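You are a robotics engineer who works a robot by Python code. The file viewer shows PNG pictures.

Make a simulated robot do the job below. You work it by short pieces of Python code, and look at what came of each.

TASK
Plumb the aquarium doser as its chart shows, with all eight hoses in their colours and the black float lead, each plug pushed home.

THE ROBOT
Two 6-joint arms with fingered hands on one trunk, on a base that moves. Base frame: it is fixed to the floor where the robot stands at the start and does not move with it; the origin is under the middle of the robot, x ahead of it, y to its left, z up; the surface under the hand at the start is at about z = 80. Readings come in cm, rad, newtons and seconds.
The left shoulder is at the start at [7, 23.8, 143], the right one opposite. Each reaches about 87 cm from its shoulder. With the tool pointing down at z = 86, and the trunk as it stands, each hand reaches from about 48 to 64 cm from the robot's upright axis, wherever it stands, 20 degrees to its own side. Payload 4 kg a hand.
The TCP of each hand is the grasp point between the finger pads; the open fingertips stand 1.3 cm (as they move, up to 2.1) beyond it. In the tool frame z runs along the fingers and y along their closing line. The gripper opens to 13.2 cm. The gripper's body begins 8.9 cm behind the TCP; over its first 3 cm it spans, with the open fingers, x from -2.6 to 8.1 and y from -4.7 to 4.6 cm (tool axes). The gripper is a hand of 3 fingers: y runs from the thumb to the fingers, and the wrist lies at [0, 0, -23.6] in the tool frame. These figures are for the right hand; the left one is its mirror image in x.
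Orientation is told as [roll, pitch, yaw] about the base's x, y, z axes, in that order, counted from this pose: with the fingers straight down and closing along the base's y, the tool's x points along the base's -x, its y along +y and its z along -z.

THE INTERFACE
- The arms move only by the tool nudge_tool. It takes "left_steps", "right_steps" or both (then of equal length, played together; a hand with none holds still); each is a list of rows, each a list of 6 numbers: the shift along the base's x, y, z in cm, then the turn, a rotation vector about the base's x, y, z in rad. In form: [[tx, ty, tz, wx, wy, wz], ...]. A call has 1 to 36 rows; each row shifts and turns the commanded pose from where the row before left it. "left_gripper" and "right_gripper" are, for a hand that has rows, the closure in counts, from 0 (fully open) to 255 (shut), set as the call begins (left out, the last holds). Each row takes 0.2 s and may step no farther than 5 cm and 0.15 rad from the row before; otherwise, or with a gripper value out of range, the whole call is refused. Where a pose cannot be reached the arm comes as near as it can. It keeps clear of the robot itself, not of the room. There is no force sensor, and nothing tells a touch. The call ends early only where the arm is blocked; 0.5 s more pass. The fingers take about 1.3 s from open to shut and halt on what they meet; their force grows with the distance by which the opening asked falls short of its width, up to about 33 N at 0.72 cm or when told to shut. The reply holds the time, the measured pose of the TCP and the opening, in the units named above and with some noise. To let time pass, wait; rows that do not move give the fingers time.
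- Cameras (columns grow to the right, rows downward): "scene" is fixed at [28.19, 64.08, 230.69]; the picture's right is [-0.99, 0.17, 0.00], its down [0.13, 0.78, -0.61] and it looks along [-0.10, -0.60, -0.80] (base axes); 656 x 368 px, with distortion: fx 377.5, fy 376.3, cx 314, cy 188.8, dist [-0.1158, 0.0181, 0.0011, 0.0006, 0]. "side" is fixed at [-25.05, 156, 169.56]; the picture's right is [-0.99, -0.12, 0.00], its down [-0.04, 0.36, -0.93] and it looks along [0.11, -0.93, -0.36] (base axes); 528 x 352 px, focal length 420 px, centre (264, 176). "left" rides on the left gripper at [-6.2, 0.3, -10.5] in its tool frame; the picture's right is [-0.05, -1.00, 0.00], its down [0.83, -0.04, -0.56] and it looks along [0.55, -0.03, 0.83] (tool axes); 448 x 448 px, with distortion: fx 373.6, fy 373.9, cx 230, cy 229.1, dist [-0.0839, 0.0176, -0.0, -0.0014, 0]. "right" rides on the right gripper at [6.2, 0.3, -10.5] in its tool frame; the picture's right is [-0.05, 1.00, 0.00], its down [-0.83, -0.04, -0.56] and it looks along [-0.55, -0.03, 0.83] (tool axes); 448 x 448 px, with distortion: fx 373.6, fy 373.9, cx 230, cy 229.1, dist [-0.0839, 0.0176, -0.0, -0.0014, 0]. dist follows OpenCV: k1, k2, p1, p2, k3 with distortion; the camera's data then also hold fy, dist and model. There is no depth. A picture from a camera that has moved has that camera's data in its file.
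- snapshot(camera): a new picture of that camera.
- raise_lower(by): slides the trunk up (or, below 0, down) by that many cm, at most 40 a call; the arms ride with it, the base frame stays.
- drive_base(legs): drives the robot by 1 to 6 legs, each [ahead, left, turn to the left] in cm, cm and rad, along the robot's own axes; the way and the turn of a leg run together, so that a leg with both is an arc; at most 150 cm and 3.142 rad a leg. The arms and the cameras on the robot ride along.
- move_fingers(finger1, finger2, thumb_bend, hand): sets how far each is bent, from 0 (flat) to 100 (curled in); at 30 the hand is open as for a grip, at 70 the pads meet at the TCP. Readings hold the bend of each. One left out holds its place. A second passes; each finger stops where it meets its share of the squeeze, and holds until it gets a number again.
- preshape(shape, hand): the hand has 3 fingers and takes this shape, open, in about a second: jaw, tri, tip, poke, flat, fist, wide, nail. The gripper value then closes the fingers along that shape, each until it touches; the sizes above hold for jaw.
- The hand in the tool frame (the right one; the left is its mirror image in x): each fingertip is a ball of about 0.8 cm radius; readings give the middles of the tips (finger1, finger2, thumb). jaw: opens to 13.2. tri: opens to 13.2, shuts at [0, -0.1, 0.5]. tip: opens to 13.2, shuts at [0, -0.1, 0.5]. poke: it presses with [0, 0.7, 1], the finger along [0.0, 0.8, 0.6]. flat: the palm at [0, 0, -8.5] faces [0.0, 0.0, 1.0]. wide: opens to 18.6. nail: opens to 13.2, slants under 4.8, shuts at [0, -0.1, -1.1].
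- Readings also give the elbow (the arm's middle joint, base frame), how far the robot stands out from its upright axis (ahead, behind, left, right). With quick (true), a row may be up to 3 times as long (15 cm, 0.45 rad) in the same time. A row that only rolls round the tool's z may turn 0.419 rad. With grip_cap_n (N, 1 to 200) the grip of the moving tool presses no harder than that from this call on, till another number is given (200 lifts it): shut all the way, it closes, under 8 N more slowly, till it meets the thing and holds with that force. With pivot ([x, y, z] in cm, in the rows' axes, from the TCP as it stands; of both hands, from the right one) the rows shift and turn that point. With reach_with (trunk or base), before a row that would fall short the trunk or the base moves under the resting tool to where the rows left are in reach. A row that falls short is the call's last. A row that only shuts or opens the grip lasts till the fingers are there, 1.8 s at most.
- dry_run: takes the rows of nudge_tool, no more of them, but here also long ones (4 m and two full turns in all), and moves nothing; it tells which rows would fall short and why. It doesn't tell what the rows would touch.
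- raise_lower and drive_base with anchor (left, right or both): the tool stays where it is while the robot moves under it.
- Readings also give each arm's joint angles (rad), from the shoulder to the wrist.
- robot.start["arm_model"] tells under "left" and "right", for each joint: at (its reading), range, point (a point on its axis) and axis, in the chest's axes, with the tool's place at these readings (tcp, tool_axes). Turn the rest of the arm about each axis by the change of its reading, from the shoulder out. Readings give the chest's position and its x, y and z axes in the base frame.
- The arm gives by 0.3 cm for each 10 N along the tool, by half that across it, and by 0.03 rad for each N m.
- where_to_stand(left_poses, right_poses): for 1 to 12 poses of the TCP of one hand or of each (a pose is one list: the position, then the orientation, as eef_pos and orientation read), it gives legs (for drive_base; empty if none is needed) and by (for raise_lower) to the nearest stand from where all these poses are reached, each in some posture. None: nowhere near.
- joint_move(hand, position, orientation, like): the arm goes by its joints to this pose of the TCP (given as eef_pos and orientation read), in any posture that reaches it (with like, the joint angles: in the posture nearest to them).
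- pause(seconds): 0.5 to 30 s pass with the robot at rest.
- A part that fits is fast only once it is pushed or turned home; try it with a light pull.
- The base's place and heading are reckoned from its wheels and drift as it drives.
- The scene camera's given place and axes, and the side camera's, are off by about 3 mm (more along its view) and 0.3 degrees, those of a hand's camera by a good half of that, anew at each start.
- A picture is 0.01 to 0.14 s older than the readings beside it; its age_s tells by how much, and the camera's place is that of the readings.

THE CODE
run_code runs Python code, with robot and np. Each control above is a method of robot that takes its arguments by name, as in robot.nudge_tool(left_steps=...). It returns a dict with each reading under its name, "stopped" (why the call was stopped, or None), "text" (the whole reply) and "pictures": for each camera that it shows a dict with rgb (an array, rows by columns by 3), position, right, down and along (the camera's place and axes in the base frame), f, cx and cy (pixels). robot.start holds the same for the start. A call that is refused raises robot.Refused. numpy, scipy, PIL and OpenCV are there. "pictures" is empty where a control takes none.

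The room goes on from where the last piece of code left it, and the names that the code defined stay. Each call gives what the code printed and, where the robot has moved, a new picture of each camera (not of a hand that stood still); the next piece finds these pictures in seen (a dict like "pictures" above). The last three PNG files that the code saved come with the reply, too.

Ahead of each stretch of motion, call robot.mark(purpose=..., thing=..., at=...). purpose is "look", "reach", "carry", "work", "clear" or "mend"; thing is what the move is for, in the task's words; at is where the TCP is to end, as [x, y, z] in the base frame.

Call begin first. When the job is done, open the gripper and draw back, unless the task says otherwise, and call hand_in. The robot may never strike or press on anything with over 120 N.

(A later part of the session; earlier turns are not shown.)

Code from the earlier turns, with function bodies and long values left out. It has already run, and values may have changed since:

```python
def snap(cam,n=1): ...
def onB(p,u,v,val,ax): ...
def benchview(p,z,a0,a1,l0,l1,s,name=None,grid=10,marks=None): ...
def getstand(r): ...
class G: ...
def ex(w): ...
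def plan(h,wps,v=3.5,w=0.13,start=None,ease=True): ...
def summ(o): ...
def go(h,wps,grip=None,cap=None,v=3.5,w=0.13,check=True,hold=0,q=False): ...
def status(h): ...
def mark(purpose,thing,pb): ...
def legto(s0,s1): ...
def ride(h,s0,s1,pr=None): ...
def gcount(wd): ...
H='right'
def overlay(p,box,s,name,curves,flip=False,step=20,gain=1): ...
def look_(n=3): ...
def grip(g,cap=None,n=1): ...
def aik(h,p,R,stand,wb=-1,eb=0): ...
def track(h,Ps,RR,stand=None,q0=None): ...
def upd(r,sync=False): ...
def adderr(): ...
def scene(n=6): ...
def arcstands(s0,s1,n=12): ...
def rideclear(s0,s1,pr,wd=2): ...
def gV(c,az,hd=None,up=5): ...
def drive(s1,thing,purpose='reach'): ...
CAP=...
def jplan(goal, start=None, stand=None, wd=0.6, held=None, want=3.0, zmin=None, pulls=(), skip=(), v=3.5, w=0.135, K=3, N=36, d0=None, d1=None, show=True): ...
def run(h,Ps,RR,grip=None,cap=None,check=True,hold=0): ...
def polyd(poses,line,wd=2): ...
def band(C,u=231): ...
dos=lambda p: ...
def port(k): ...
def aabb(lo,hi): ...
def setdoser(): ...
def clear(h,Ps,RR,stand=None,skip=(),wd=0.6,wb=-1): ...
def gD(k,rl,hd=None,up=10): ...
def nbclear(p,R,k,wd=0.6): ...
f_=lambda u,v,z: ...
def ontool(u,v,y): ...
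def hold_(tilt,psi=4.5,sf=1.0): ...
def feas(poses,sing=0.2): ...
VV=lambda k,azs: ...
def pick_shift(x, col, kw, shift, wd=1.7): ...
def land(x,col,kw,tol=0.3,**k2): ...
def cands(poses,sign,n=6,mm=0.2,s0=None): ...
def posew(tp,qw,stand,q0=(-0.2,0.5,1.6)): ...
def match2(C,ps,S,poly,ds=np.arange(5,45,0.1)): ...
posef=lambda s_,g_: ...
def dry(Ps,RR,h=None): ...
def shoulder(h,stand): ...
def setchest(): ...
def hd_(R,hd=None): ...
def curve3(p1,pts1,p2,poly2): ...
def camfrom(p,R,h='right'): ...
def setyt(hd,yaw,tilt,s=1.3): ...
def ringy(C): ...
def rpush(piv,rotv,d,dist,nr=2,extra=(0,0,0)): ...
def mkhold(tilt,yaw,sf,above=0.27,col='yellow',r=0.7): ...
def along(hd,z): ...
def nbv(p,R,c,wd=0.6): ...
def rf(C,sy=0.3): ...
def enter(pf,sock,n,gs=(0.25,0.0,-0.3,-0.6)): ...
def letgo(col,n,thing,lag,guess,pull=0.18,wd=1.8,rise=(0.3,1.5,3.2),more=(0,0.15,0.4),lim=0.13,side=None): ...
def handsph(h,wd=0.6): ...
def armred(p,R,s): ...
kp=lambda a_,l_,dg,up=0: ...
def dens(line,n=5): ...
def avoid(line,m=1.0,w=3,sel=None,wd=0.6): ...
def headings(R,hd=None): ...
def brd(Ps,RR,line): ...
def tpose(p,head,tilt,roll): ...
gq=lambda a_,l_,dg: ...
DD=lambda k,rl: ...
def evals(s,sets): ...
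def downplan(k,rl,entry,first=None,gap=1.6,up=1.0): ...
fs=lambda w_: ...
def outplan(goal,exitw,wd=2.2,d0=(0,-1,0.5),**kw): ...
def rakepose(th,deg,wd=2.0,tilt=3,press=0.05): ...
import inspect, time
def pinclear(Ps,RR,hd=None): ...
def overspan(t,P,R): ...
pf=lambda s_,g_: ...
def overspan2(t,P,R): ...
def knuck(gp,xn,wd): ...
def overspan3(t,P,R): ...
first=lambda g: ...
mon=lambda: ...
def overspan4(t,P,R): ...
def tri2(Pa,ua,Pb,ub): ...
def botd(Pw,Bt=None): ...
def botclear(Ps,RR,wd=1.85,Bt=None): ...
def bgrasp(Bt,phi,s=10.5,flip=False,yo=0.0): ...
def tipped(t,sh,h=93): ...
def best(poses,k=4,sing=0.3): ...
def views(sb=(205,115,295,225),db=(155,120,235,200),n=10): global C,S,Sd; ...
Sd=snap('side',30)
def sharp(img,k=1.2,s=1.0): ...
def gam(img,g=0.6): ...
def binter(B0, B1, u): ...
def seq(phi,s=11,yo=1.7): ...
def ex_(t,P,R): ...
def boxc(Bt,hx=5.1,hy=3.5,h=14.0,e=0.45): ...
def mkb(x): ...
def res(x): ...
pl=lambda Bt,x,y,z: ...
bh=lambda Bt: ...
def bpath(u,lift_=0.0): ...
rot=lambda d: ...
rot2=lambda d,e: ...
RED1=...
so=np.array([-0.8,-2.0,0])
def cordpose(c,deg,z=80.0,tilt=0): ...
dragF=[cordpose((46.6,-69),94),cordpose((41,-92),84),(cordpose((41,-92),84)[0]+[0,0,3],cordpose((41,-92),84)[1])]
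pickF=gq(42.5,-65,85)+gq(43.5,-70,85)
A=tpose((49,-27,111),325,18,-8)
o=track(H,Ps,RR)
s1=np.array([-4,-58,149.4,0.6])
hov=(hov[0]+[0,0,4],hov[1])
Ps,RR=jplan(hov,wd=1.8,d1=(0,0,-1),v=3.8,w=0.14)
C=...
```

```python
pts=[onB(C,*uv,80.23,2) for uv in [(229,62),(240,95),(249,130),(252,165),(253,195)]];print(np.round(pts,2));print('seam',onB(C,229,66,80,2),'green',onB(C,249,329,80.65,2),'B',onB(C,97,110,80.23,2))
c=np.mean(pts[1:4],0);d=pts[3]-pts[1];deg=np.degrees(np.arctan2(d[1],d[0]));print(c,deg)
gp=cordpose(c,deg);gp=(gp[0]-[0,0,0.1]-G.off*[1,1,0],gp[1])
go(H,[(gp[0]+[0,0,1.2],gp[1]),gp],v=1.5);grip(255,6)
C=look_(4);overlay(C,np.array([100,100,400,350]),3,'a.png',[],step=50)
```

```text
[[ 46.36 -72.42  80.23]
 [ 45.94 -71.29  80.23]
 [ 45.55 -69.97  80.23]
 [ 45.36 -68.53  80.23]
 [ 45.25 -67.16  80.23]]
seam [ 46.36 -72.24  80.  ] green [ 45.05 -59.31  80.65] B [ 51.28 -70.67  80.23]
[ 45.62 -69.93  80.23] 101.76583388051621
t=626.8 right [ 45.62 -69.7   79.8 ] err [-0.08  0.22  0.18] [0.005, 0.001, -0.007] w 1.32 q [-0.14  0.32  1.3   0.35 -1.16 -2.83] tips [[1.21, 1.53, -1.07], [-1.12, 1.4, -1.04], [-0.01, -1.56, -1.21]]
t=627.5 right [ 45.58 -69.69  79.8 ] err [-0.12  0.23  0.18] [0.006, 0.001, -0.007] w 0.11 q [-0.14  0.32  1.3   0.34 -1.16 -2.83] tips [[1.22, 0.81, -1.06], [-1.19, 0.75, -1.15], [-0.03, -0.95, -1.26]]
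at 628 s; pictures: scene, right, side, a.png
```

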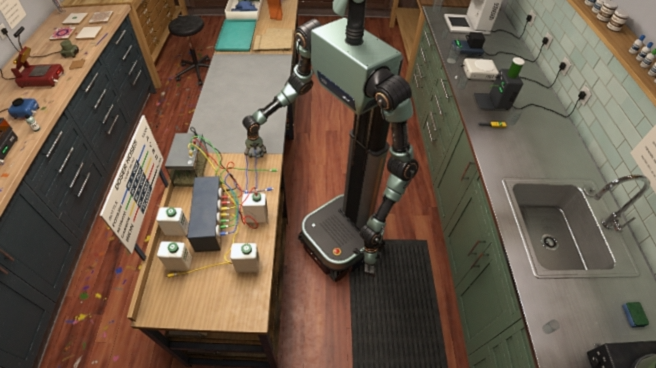

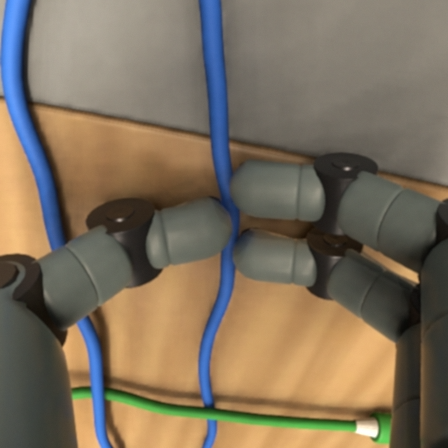

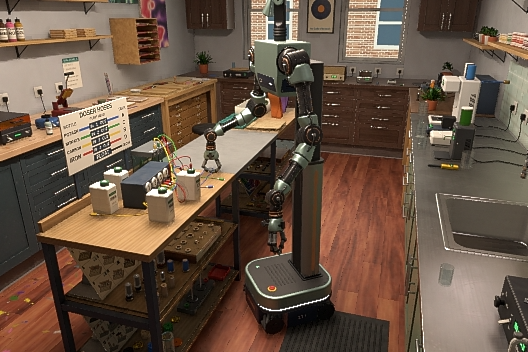

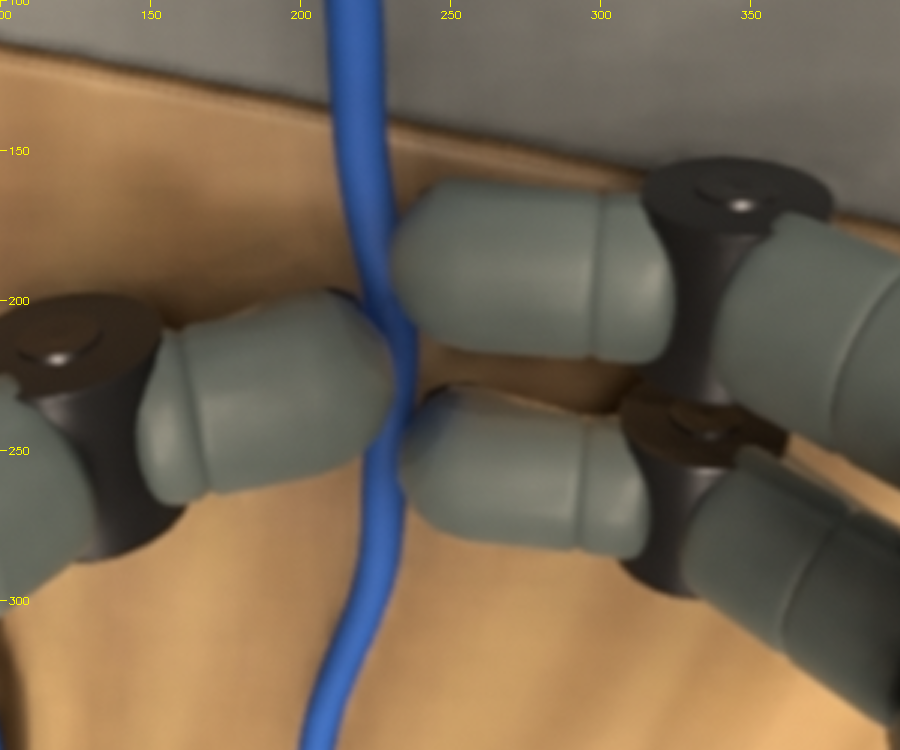

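```python
p,R=G.cmd[H];c0=p.copy();mark('work','second blue hose: draw its plug clear',c0+[-5,-23,0.8])
dg=lambda D,hd,z=0.9:(c0+[-0.2*D,-D,z],cordpose((0,0),hd)[1])
Ps,RR=plan(H,[dg(1.5,98,0.7),dg(8,88),dg(15,82)],v=2.2,w=0.1)
if dry(Ps,RR):
    run(H,Ps,RR);status(H);S=scene(8);benchview(S,80.4,30,70,-100,-35,14,'a.png',grid=5)
```

```text
t=629.9 right [ 42.81 -84.92  80.65] err [0.11 0.   0.13] [-0.001, 0.003, -0.004] w 0.0 q [-0.44  0.64  1.37  0.7  -0.96 -2.54] tips [[1.19, 0.37, -1.0], [-1.2, 0.65, -0.93], [-0.03, -0.89, -0.99]]
at 630 s; pictures: scene, right, side, a.png
```

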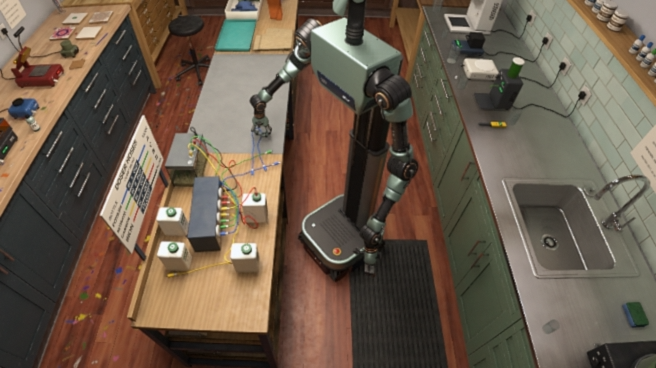

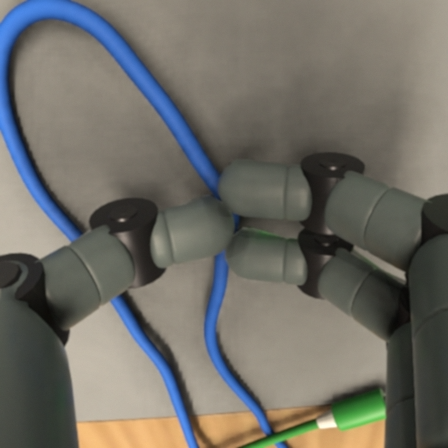

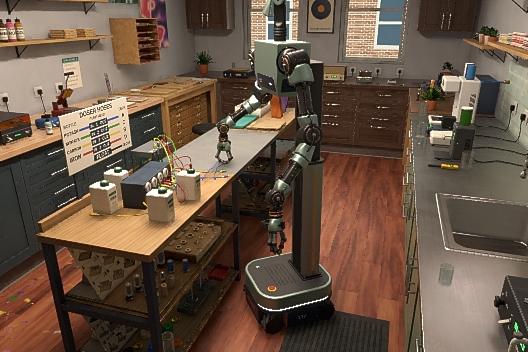

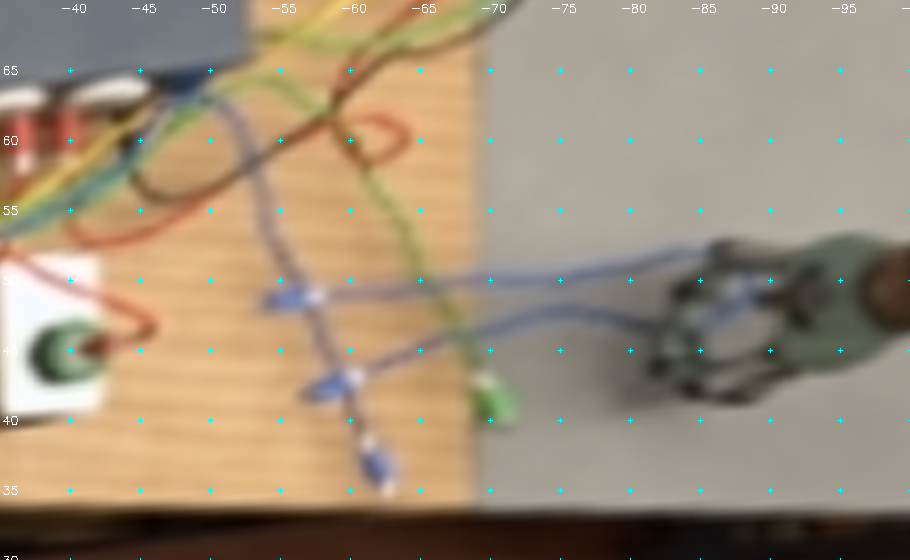

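```python
p,R=G.cmd[H];Rb=cordpose((0,0),86)[1]
up_=lambda pos,r:(np.array(pos,float),ex(np.array([0,1.,0])*np.radians(-r))@Rb)
wps=[up_((43.2,-84,86),3),up_((44.5,-81,95),14),up_((46,-76,105),32),up_((47,-71,116),50),up_((47,-70,122),60)]
Ps,RR=plan(H,wps,v=2.6,w=0.1);o=track(H,Ps,RR);print(summ(o));print(np.c_[Ps,[a[0] for a in o]].round(2)[::2])
```

```text
rows 19 minmargin -1.00@9 maxstep 0.26 endq [-1.15  2.45  2.74  0.09 -1.9  -0.16] elbowz 125
[[ 42.8  -84.75  81.88  -0.49   0.66   1.44   0.7   -0.96  -2.51]
 [ 43.28 -83.83  86.72  -0.62   0.79   1.67   0.69  -0.96  -2.36]
 [ 43.95 -82.38  91.42  -0.75   0.95   1.88   0.59  -0.91  -2.08]
 [ 44.65 -80.58  95.99  -0.89   1.15   2.06   0.43  -0.88  -1.71]
 [ 45.35 -78.4  100.38  -1.02   1.39   2.23   0.18  -0.93  -1.27]
 [ 45.97 -76.12 104.76  -1.08   1.57   2.37   0.01  -1.1   -0.98]
 [ 46.51 -73.83 109.19  -1.1    1.74   2.49  -0.06  -1.3   -0.79]
 [ 46.93 -71.72 113.69  -1.15   2.08   2.59  -0.04  -1.53  -0.48]
 [ 47.   -70.49 118.4   -1.15   2.3    2.68   0.02  -1.75  -0.28]
 [ 47.   -70.   122.    -1.15   2.45   2.74   0.09  -1.9   -0.16]]
at 630 s; pictures: none, as the robot has not moved
```

```python
wps=[up_((43.5,-84,86),2),up_((46.5,-81.5,93),8),up_((51,-78,101),17),up_((56,-75,110),28),up_((60,-73.5,118),38)]
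Ps,RR=plan(H,wps,v=2.6,w=0.1);o=track(H,Ps,RR);print(summ(o));print(np.c_[Ps,[a[0] for a in o],[a[1] for a in o]].round(2)[::2])
k=int(np.argmin(np.abs(Ps[:,2]-101)))+1
if min(a[1] for a in o[:k])>0.08 and dry(Ps[:k],RR[:k]):
    mark('work','second blue hose: lift it clear of the others',Ps[-1])
    run(H,Ps[:k],RR[:k],grip=255,cap=200);status(H);PP=(Ps[k:],RR[k:]);views(sb=(205,95,300,205),db=(170,115,250,195))
```

```text
rows 18 minmargin -1.00@10 maxstep 0.21 endq [-0.47  1.57  2.31  0.52 -1.2  -1.42] elbowz 125
[[ 42.81 -84.75  81.93  -0.49   0.66   1.44   0.7   -0.96  -2.51   0.49]
 [ 43.7  -83.8   86.8   -0.59   0.79   1.65   0.72  -0.99  -2.38   0.56]
 [ 45.62 -82.2   91.26  -0.66   0.93   1.81   0.7   -0.98  -2.2    0.49]
 [ 47.82 -80.43  95.5   -0.71   1.09   1.94   0.68  -0.96  -1.99   0.45]
 [ 50.2  -78.56  99.61  -0.75   1.28   2.04   0.64  -0.94  -1.77   0.41]
 [ 52.58 -76.95 103.8   -0.82   1.57   2.13   0.57  -0.87  -1.42  -1.  ]
 [ 54.97 -75.51 108.08  -0.72   1.57   2.2    0.55  -0.98  -1.4   -1.  ]
 [ 57.27 -74.44 112.46  -0.61   1.57   2.25   0.53  -1.09  -1.4   -1.  ]
 [ 59.51 -73.64 116.97  -0.49   1.57   2.3    0.52  -1.18  -1.41  -1.  ]]
t=633.1 right [ 51.51 -77.6  101.61] err [ 0.12  0.13 -0.09] [-0.005, 0.009, -0.003] w 0.0 q [-0.79  1.45  2.08  0.64 -0.89 -1.59] tips [[1.18, 0.37, -1.09], [-1.14, 0.45, -1.0], [-0.02, -0.76, -1.08]]
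at 633 s; pictures: scene, right, side, a.png, b.png
```

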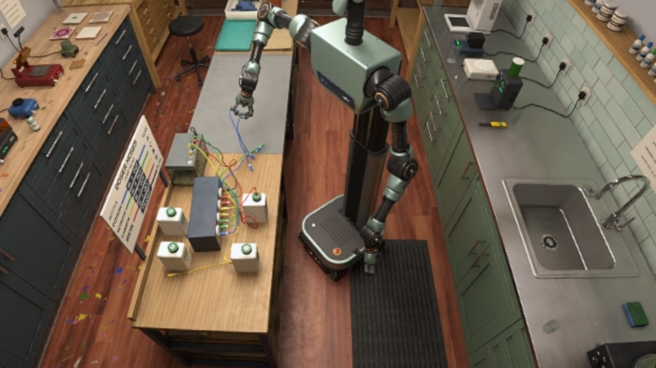

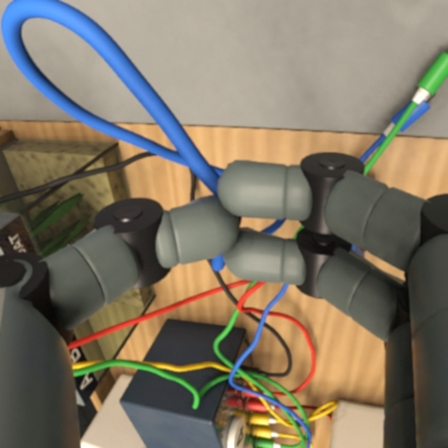

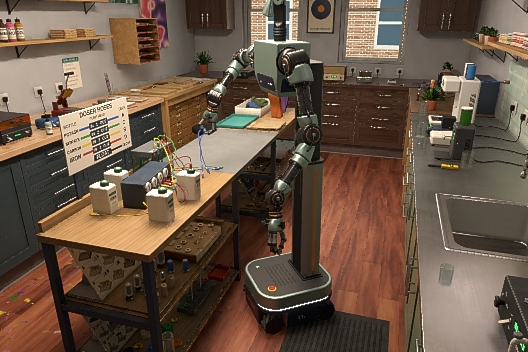

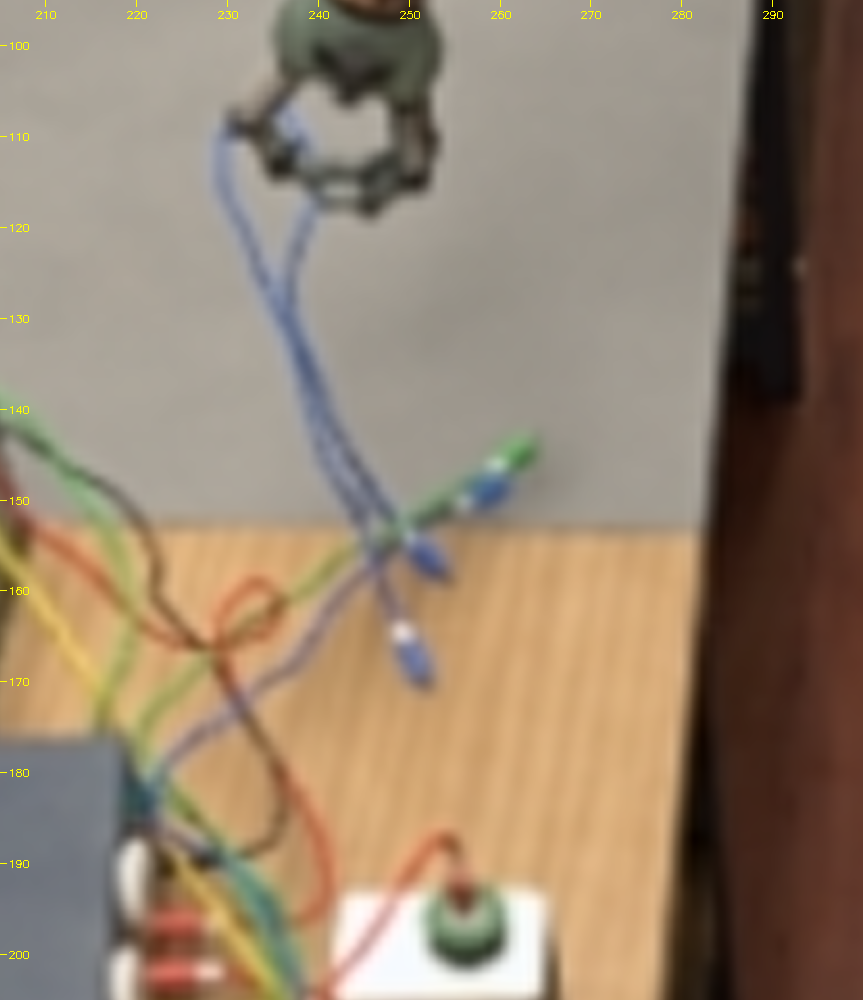

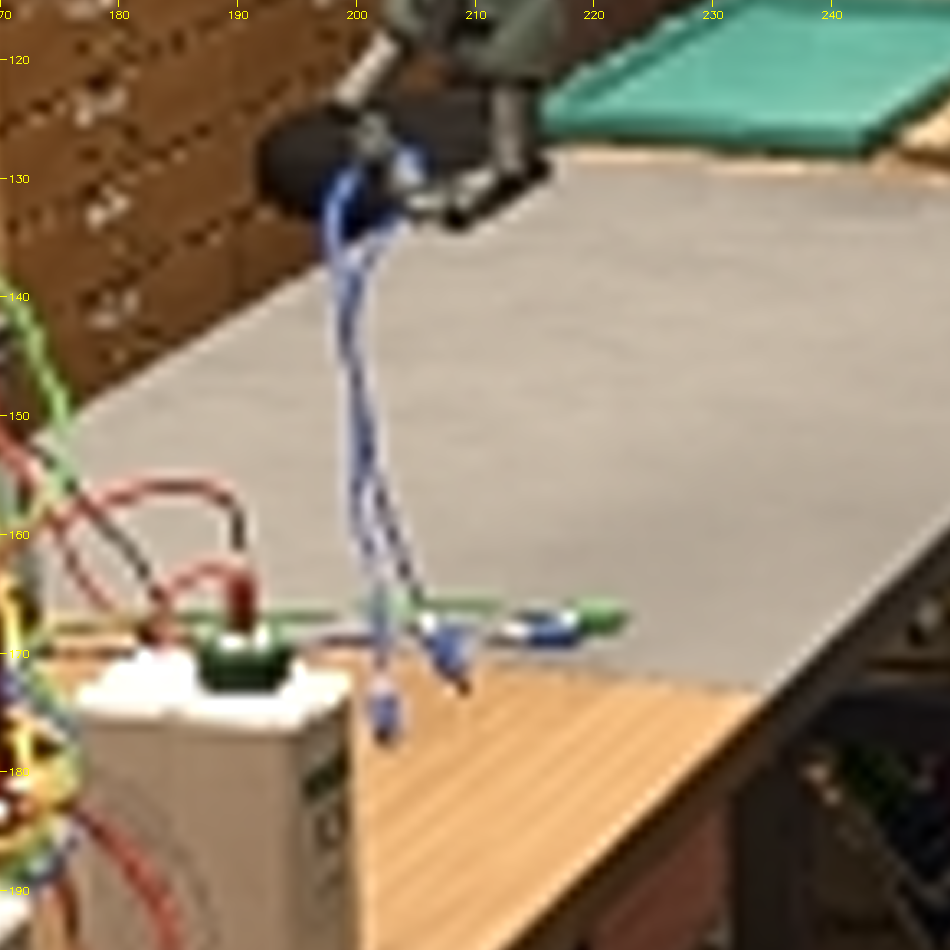

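```python
print('green plug',tri2(S,(262.3,144.5),Sd,(220.5,167.2)),'cone',tri2(S,(259.3,146.2),Sd,(217.7,167)))
print('b2 plug',tri2(S,(259,148.8),Sd,(216.5,168.2)),'F plug',tri2(S,(252.3,156.3),Sd,(207.7,170)),'B plug',tri2(S,(250.5,167.5),Sd,(202.3,175)))
print('green mid',curve3(S,[(254,150),(249,153),(243,156),(238,160),(231,165)],Sd,[(175,167.8),(190,167.2),(200,166.6),(205,166),(212,166),(217,167)]))
print('hand cam green plug',onB(C,433,75,80.7,2),onB(C,433,75,84,2),'b2',onB(C,411,117,80.7,2))
overlay(C,np.array([160,30,448,330]),3.3,'c.png',[],step=20);overlay(Sd,np.array([190,155,230,182]),24,'b.png',[],step=5);overlay(S,np.array([232,138,270,175]),24,'a.png',[],step=5)
```

```text
green plug (array([ 44.83, -74.19,  81.67]), np.float64(0.023453598871820844)) cone (array([ 46.12, -72.54,  82.17]), np.float64(0.2888343303066764))
b2 plug (array([ 46.13, -70.74,  82.03]), np.float64(0.26030362482514335)) F plug (array([ 49.05, -64.59,  82.75]), np.float64(0.12296471474163655)) B plug (array([ 49.23, -57.32,  82.2 ]), np.float64(0.18096293847634612))
green mid [[ 48.3 -67.6  84.4   0.1]
 [ 50.6 -64.7  85.1   0.1]
 [ 53.4 -62.6  85.2   0.1]
 [ 55.5 -59.1  85.9   0.1]
 [ 58.4 -54.9  86.8   0.1]]
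hand cam green plug [ 42.74 -77.03  80.7 ] [ 43.25 -77.77  84.  ] b2 [ 43.89 -73.91  80.7 ]
at 633 s; pictures: c.png, b.png, a.png
```

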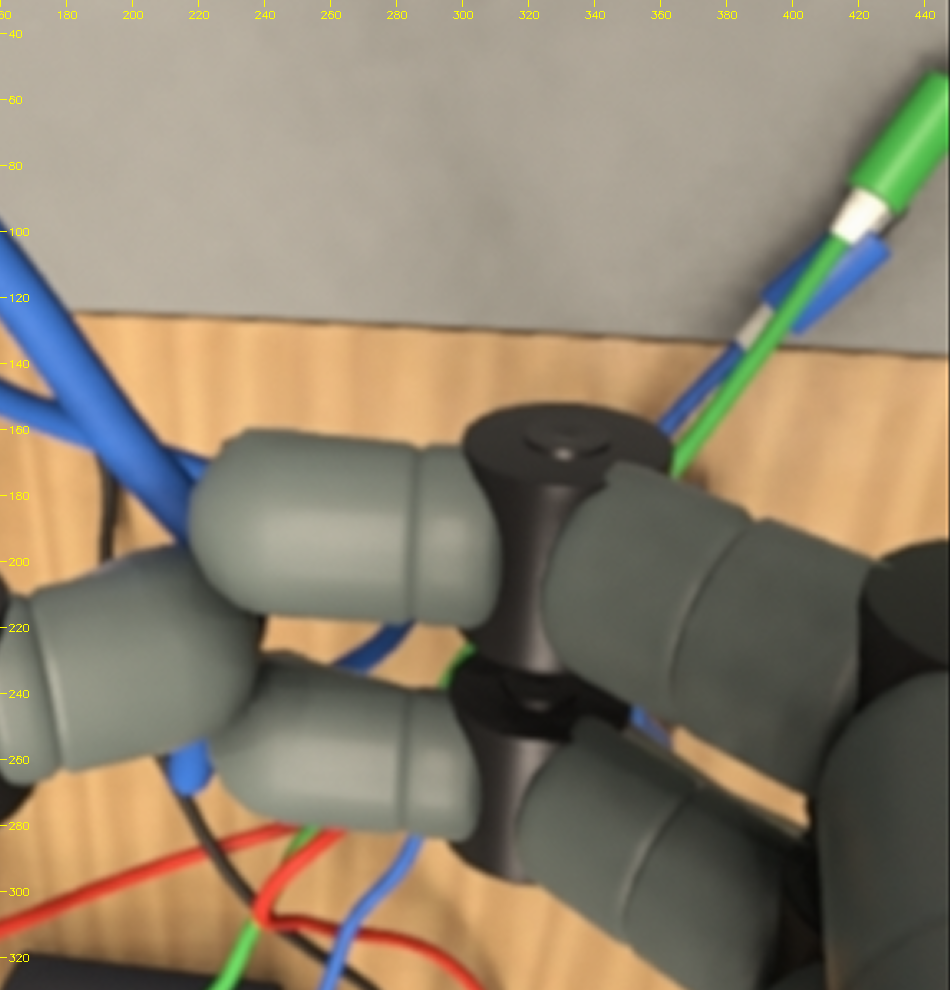

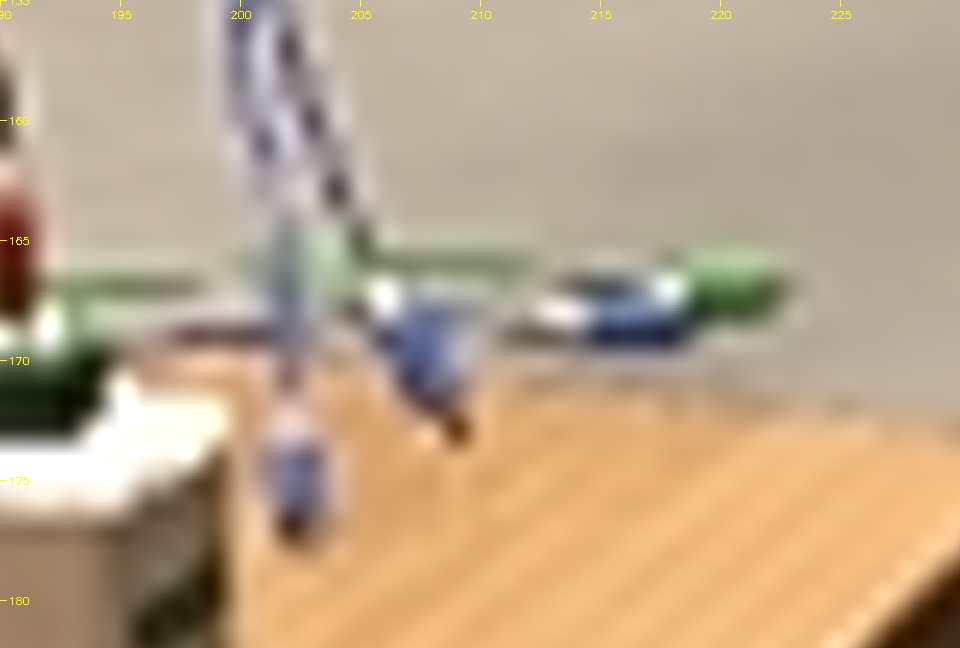

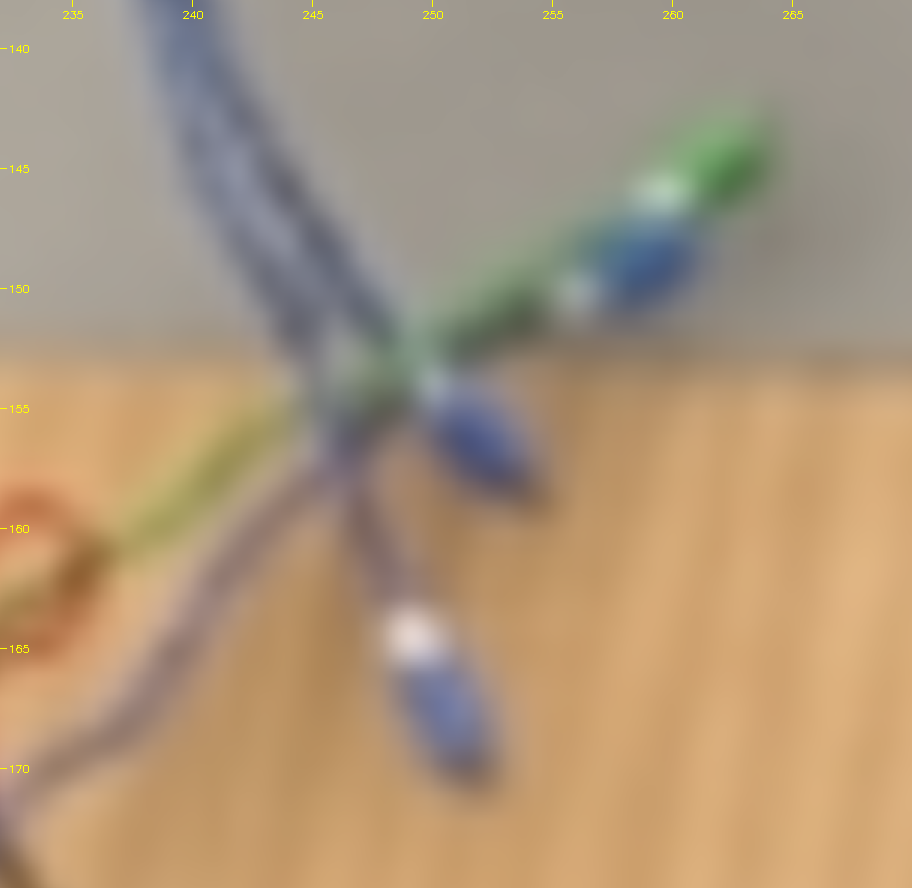

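```python
wps=[up_((51.5,-73,102),19),up_((51,-68.5,105),24),up_((50.5,-66.5,110),32)]
Ps,RR=plan(H,wps,v=2.2,w=0.1);o=track(H,Ps,RR);print(summ(o));print(np.c_[Ps,[a[0] for a in o],[a[1] for a in o]].round(2))
if min(a[1] for a in o)>0.05 and dry(Ps,RR):
    run(H,Ps,RR);status(H);views(sb=(205,95,300,205),db=(165,115,245,195))
```

```text
rows 9 minmargin 0.14@8 maxstep 0.20 endq [-0.37  0.58  2.38  0.09 -1.57 -2.12] elbowz 123
[[ 51.45 -76.6  101.71  -0.69   1.28   2.09   0.61  -1.01  -1.74   0.42]
 [ 51.49 -74.63 101.83  -0.56   1.07   2.1    0.56  -1.17  -1.89   0.41]
 [ 51.5  -72.8  102.03  -0.48   0.93   2.11   0.49  -1.28  -1.98   0.4 ]
 [ 51.37 -70.98 102.78  -0.43   0.82   2.14   0.4   -1.36  -2.02   0.37]
 [ 51.14 -69.33 104.06  -0.39   0.74   2.19   0.33  -1.43  -2.06   0.32]
 [ 50.94 -68.18 105.46  -0.38   0.68   2.24   0.26  -1.48  -2.08   0.28]
 [ 50.76 -67.3  107.1   -0.37   0.63   2.29   0.18  -1.52  -2.1    0.22]
 [ 50.58 -66.67 109.05  -0.37   0.59   2.35   0.11  -1.55  -2.12   0.16]
 [ 50.5  -66.5  110.    -0.37   0.58   2.38   0.09  -1.57  -2.12   0.14]]
t=636.0 right [ 50.4  -66.38 110.23] err [-0.1   0.12  0.23] [0.008, 0.004, -0.0] w 0.0 q [-0.37  0.61  2.38  0.12 -1.57 -2.1 ] tips [[1.18, 0.37, -1.09], [-1.14, 0.45, -1.0], [-0.02, -0.76, -1.08]]
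at 636 s; pictures: scene, right, side, a.png, b.png
```

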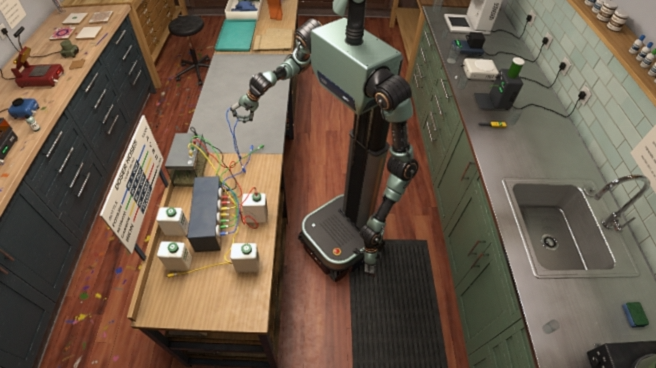

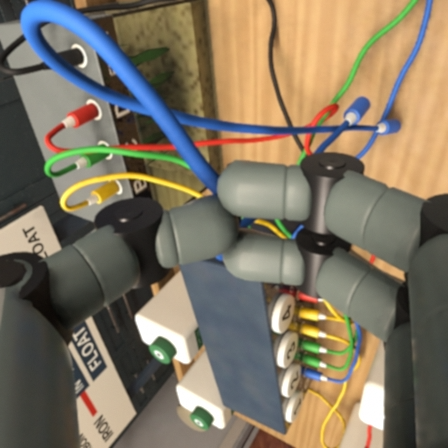

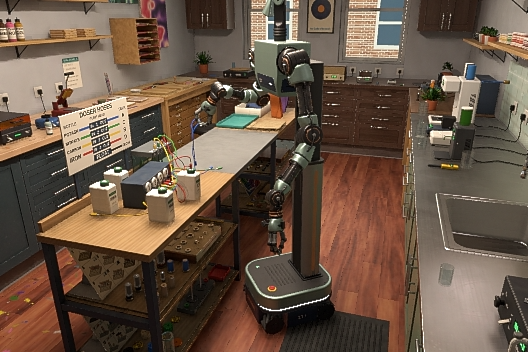

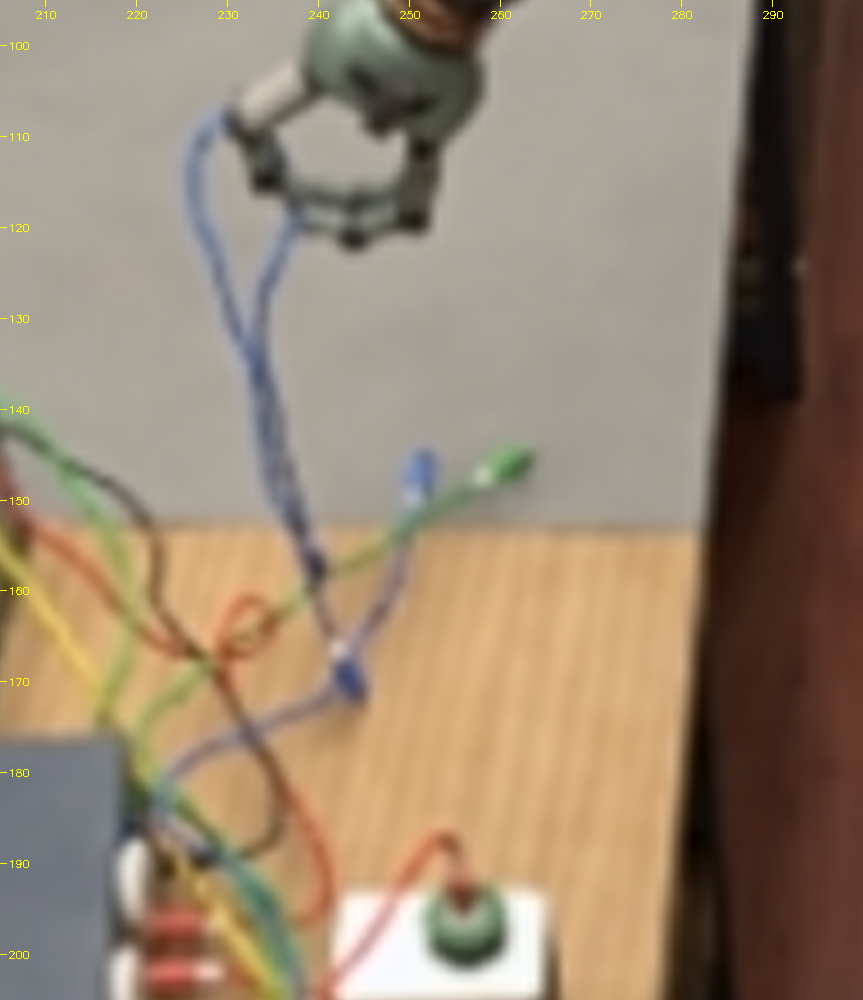

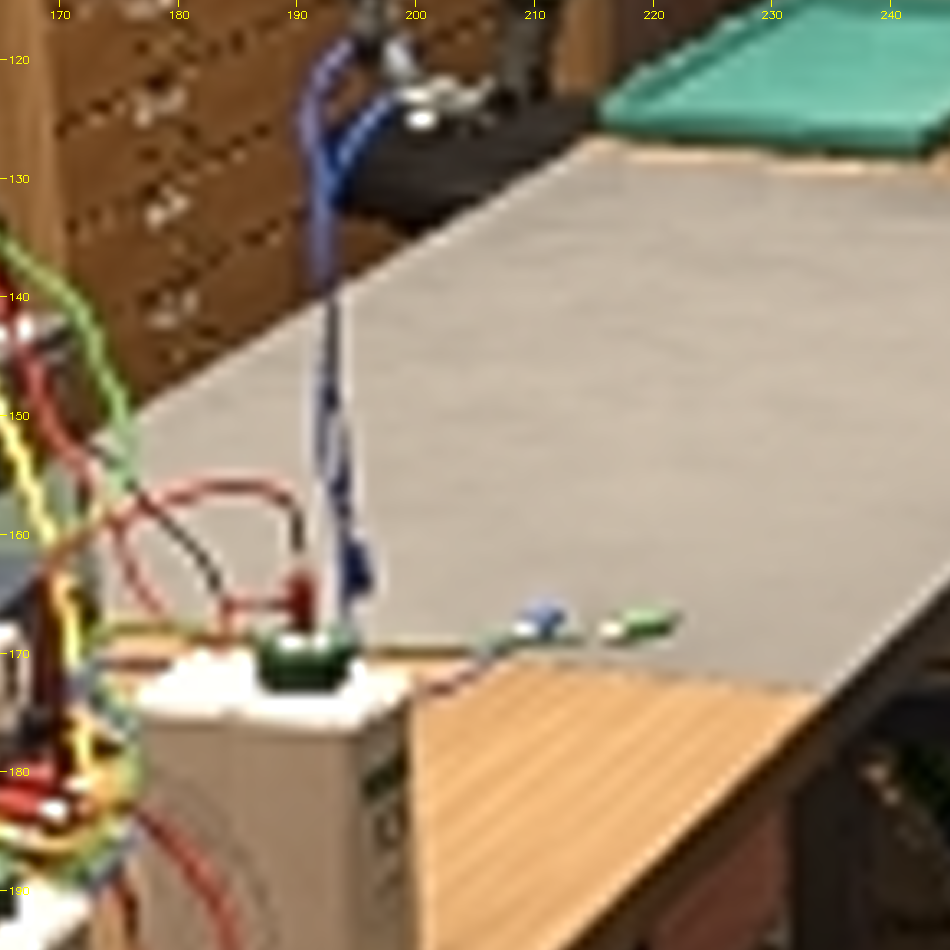

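```python
print('B plug',tri2(S,(243.5,169.5),Sd,(194,170)),'F',tri2(S,(239.8,157),Sd,(195,163)));print(onB(C,390,127,82,2),onB(C,358,107,87,2))
for r_,pos in [(60,(60,-64,124)),(70,(60,-64,125)),(80,(60,-64,125)),(80,(58,-62,125)),(90,(58,-63,125))]:
    a=up_(pos,r_);print(r_,pos,aik(H,a[0],a[1],getstand(G.r),-1)[:2])
dr=np.zeros(3)
pk=gq(63,7,0)[:1]+gq(61,13,0)[:1]
lay=[tpose((58,9,110),0,30,0),tpose((46,10,101),0,15,0),tpose((36,10,82),0,0,0)]
print('picks');best(pk+gD('in1',14)[:2],k=3,sing=0.25);print('lay+picks');best(pk+lay,k=3,sing=0.25);print('all');best(pk+lay+gD('in1',14)[:2],k=3,sing=0.25)
```

```text
B plug (array([ 51.56, -51.95,  86.95]), np.float64(0.12408933824029085)) F (array([ 54.1 , -58.78,  88.6 ]), np.float64(0.03057074539839897))
[ 50.87 -59.65  82.  ] [ 52.71 -62.92  87.  ]
60 (60, -64, 124) (array([-0.15,  0.51,  2.42, -0.25, -1.48, -2.25]), np.float64(0.09122513285727374))
70 (60, -64, 125) (array([-0.25,  0.41,  2.42, -0.48, -1.26, -2.24]), np.float64(0.09293718924085015))
80 (60, -64, 125) (array([-0.33,  0.3 ,  2.36, -0.74, -1.  , -2.14]), np.float64(0.1525489076644666))
80 (58, -62, 125) (array([-0.34,  0.06,  2.38, -0.81, -0.89, -2.3 ]), np.float64(0.13248970288071904))
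90 (58, -63, 125) (array([-0.42,  0.1 ,  2.3 , -1.13, -0.72, -1.96]), np.float64(0.21717783354927533))
picks
   [  4.  -16.  149.    1.3] 0.35 68.0 [[-0.04, 0.45, 1.11, 0.37, -1.03, -0.51], [-0.72, 0.68, 1.69, 0.42, -1.14, -0.26]]
   [  4.  -19.  149.    1.4] 0.32 69.0 [[-0.07, 0.51, 1.08, 0.44, -1.01, -0.45], [-0.77, 0.71, 1.68, 0.47, -1.1, -0.16]]
   [  2.  -10.  149.    1.1] 0.29 68.0 [[0.07, 0.36, 1.05, 0.27, -1.05, -0.7], [-0.6, 0.64, 1.65, 0.37, -1.18, -0.5]]
lay+picks
   [  2.  -19.  149.    1.4] 0.22 68.0 [[-0.03, 0.53, 1.01, 0.48, -0.98, -0.5], [-0.2, 0.11, 1.51, 0.11, -1.3, -0.18]]
   [  4.  -22.  149.    1.5] 0.22 70.0 [[-0.11, 0.57, 1.05, 0.52, -0.97, -0.39], [-0.21, 0.14, 1.51, 0.14, -1.29, -0.08]]
   [  0.  -13.  149.    1.3] 0.21 70.0 [[-0.05, 0.54, 1.03, 0.49, -0.97, -0.59], [-0.28, 0.12, 1.57, 0.11, -1.28, -0.27]]
all
   [  2.  -19.  149.    1.4] 0.22 68.0 [[-0.03, 0.53, 1.01, 0.48, -0.98, -0.5], [-0.76, 0.76, 1.64, 0.53, -1.07, -0.19]]
   [  4.  -22.  149.    1.5] 0.22 70.0 [[-0.11, 0.57, 1.05, 0.52, -0.97, -0.39], [-0.81, 0.75, 1.67, 0.53, -1.05, -0.07]]
   [  0.  -13.  149.    1.3] 0.21 70.0 [[-0.05, 0.54, 1.03, 0.49, -0.97, -0.59], [-0.77, 0.8, 1.61, 0.54, -1.01, -0.28]]
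at 636 s; pictures: none, as the robot has not moved
```

```python
wps=[up_((52.5,-66.5,115),48),up_((55.5,-67,121),70),up_((58,-68,127),92)]
Ps,RR=plan(H,wps,v=2.4,w=0.11);o=track(H,Ps,RR);print(summ(o));print(np.c_[Ps,[a[0] for a in o],[a[1] for a in o]].round(2)[::2])
s0=getstand(G.r)
for s1 in ([0,-15,s0[2],1.3],[1,-17,s0[2],1.35]):
    s1=np.array(s1,float);print(s1,rideclear(s0,s1,(Ps[-1],RR[-1])))
    print([np.round(ride(H,s0,s_,(Ps[-1]+[1,7.5,0],RR[-1]))[0][:2]).tolist() for s_ in arcstands(s0,s1)])
    for p_,R_ in pk+lay+gD('in1',14)[:1]+gV(CAP['POTASH']+G.dr,180)[:1]: print('   ',aik(H,p_,R_,s1,-1)[0].round(2),aik(H,p_,R_,s1,-1)[1].round(2))
```

```text
rows 11 minmargin 0.03@4 maxstep 0.13 endq [-0.54  0.5   2.38 -1.07 -0.96 -1.69] elbowz 122
[[ 50.9  -66.5  111.08  -0.38   0.58   2.4    0.03  -1.55  -2.12   0.11]
 [ 52.41 -66.5  114.79  -0.43   0.52   2.47  -0.19  -1.45  -2.13   0.05]
 [ 54.06 -66.67 118.13  -0.48   0.47   2.48  -0.41  -1.29  -2.12   0.03]
 [ 55.66 -67.04 121.35  -0.52   0.45   2.46  -0.64  -1.13  -2.02   0.05]
 [ 57.07 -67.54 124.63  -0.54   0.47   2.42  -0.88  -1.01  -1.85   0.09]
 [ 58.   -68.   127.    -0.54   0.5    2.38  -1.07  -0.96  -1.69   0.14]]
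[  0.   -15.   149.07   1.3 ] ({}, 'base front 30.2', 'left hand', array([-38.08,  22.63,  71.85]))
[[59.0, -61.0], [61.0, -53.0], [62.0, -46.0], [62.0, -39.0], [63.0, -32.0], [63.0, -25.0], [62.0, -18.0], [61.0, -10.0], [60.0, -3.0], [58.0, 4.0], [56.0, 11.0], [53.0, 17.0], [50.0, 24.0]]
    [ 0.02  0.51  0.97  0.45 -0.98 -0.6 ] 0.33
    [ 0.18  0.41  0.86  0.32 -1.01 -0.59] 0.22
    [-0.26  0.91  2.16  0.34 -1.76  0.11] 0.25
    [-0.25  0.39  2.1   0.11 -1.77 -0.13] 0.24
    [-0.22  0.1   1.52  0.09 -1.29 -0.27] 0.5
    [-0.7   0.79  1.56  0.57 -1.05 -0.33] 0.45
    [-0.66 -0.2   1.6  -1.83 -1.29 -2.61] 0.2
[  1.   -17.   149.07   1.35] ({}, 'base front 30.7', 'left hand', array([-38.91,  18.68,  71.85]))
[[59.0, -61.0], [61.0, -53.0], [62.0, -46.0], [63.0, -39.0], [63.0, -32.0], [63.0, -24.0], [62.0, -17.0], [61.0, -10.0], [59.0, -3.0], [58.0, 4.0], [55.0, 11.0], [52.0, 18.0], [49.0, 24.0]]
    [-0.01  0.52  0.99  0.46 -0.98 -0.55] 0.35
    [ 0.16  0.42  0.87  0.34 -1.01 -0.54] 0.23
    [-0.28  0.95  2.16  0.37 -1.76  0.18] 0.25
    [-0.25  0.4   2.09  0.12 -1.78 -0.08] 0.23
    [-0.21  0.1   1.52  0.1  -1.29 -0.22] 0.5
    [-0.72  0.79  1.58  0.56 -1.05 -0.27] 0.43
    [-0.64 -0.22  1.59 -1.82 -1.33 -2.63] 0.18
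at 636 s; pictures: none, as the robot has not moved
```

```python
wps=[up_((54,-67,114),47),up_((57.3,-69,120),71),up_((58.5,-72,127.5),92)]
Ps,RR=plan(H,wps,v=2.4,w=0.11);o=track(H,Ps,RR);print(summ(o));print(np.c_[Ps,[a[0] for a in o],[a[1] for a in o]].round(2)[::2])
mark('carry','second blue hose to the free left end of the bench',(38,11,82))
if min(a[1] for a in o)>0.05 and dry(Ps,RR):
    run(H,Ps,RR);status(H);views(sb=(185,55,300,185),db=(145,75,245,185))
```

```text
rows 11 minmargin 0.09@3 maxstep 0.14 endq [-0.71  0.98  2.4  -0.98 -1.28 -1.34] elbowz 123
[[ 51.38 -66.56 110.9   -0.38   0.59   2.39   0.04  -1.54  -2.11   0.13]
 [ 54.07 -67.02 114.11  -0.42   0.61   2.42  -0.14  -1.42  -2.06   0.1 ]
 [ 56.01 -67.87 117.02  -0.49   0.63   2.42  -0.36  -1.27  -1.96   0.09]
 [ 57.35 -69.06 120.17  -0.57   0.68   2.41  -0.6   -1.16  -1.79   0.1 ]
 [ 58.18 -70.62 124.17  -0.64   0.81   2.4   -0.84  -1.17  -1.55   0.11]
 [ 58.5  -72.   127.5   -0.71   0.98   2.4   -0.98  -1.28  -1.34   0.12]]
t=638.7 right [ 58.62 -71.68 127.59] err [0.12 0.32 0.09] [0.004, -0.0, -0.0] w 0.0 q [-0.7   0.98  2.39 -0.96 -1.27 -1.35] tips [[1.18, 0.37, -1.09], [-1.14, 0.45, -1.0], [0.04, -0.79, -1.13]]
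at 640 s; pictures: scene, right, side, a.png, b.png
```

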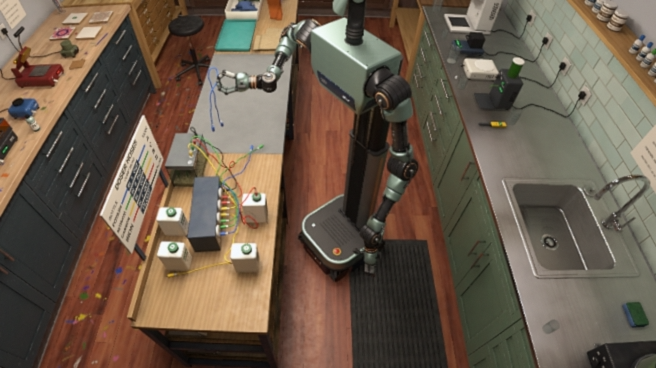

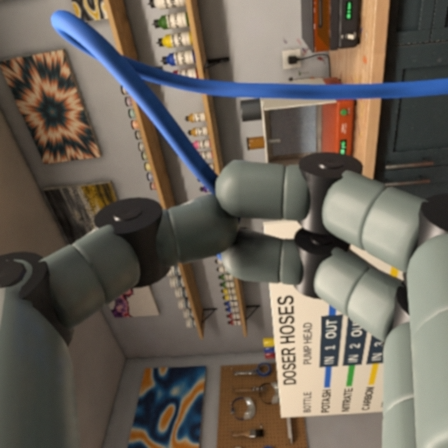

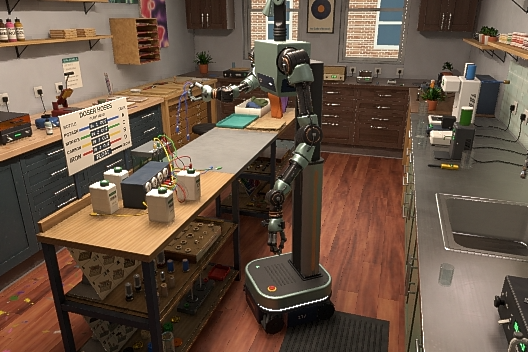

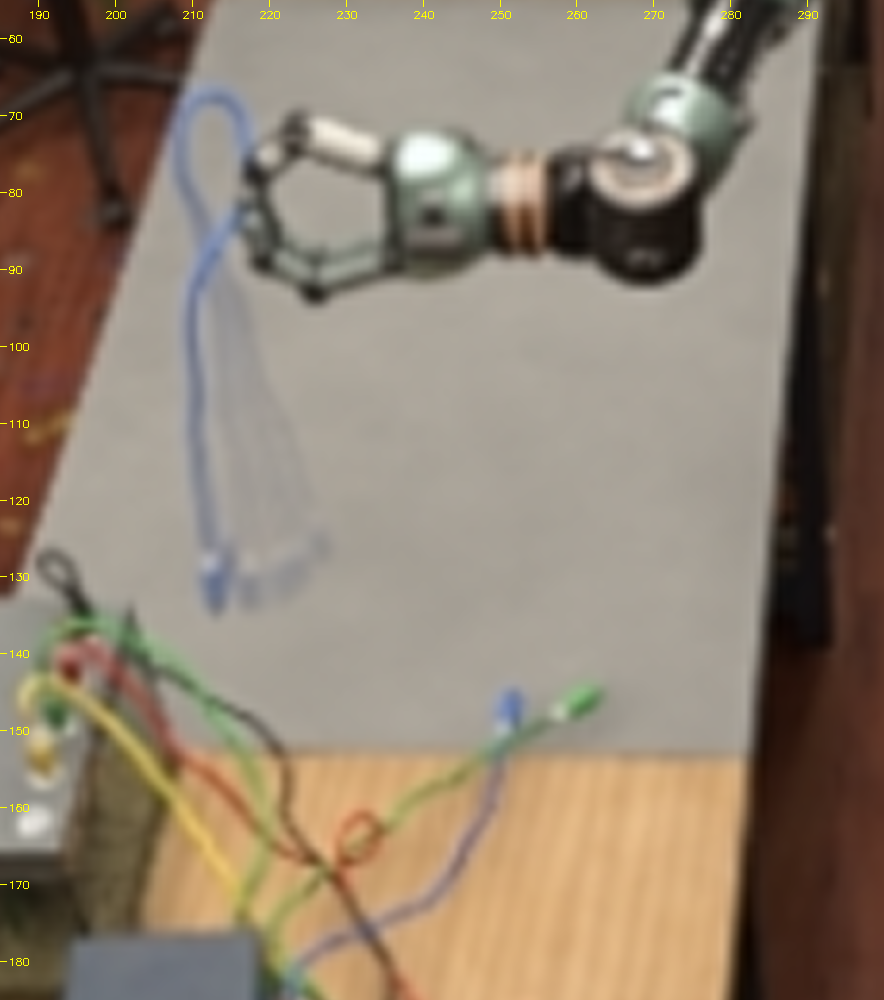

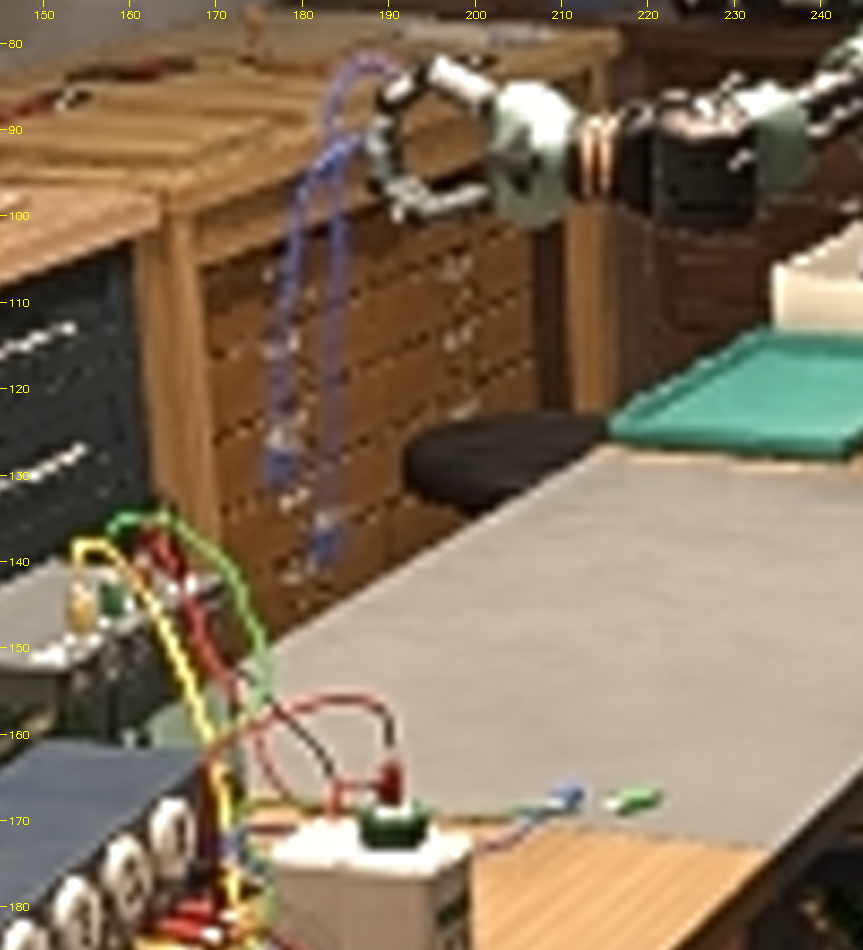

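```python
S=scene(4);Sd=snap('side',4)
overlay(S,np.array([185,110,245,190]),10,'a.png',[],step=10);overlay(Sd,np.array([145,115,205,185]),11,'b.png',[],step=10)
print('green-2',curve3(S,[(200,136.5),(207,141),(213,146),(218,152),(220,160),(217,172)],Sd,[(158,136),(163,134.5),(168,137),(172,141),(175,149),(176,156),(173,160),(171,168)]))
print('yellow-2',curve3(S,[(195,145),(202,151),(209,161),(216,172),(224,187)],Sd,[(154,138),(159,139.5),(163,145),(167,154),(170,165),(172,178)]))
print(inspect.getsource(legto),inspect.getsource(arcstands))
```

```text
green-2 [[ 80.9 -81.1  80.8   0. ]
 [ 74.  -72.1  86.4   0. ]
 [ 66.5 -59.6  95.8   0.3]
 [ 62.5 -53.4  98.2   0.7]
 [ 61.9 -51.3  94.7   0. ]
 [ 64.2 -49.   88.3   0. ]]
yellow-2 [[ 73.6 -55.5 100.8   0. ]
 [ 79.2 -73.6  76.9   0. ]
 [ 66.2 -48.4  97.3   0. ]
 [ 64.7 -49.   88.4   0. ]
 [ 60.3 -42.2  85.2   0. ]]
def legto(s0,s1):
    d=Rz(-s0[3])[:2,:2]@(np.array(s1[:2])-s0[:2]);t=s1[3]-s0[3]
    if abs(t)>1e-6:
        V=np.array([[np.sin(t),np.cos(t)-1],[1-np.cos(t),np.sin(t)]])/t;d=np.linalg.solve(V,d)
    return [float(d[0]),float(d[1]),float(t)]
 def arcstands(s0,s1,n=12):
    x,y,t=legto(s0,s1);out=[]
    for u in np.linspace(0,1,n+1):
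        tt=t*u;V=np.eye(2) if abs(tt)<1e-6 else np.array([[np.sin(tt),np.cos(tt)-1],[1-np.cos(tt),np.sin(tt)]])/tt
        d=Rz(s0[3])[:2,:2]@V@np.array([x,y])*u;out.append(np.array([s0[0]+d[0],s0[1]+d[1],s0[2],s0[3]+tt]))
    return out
at 645 s; pictures: a.png, b.png
```

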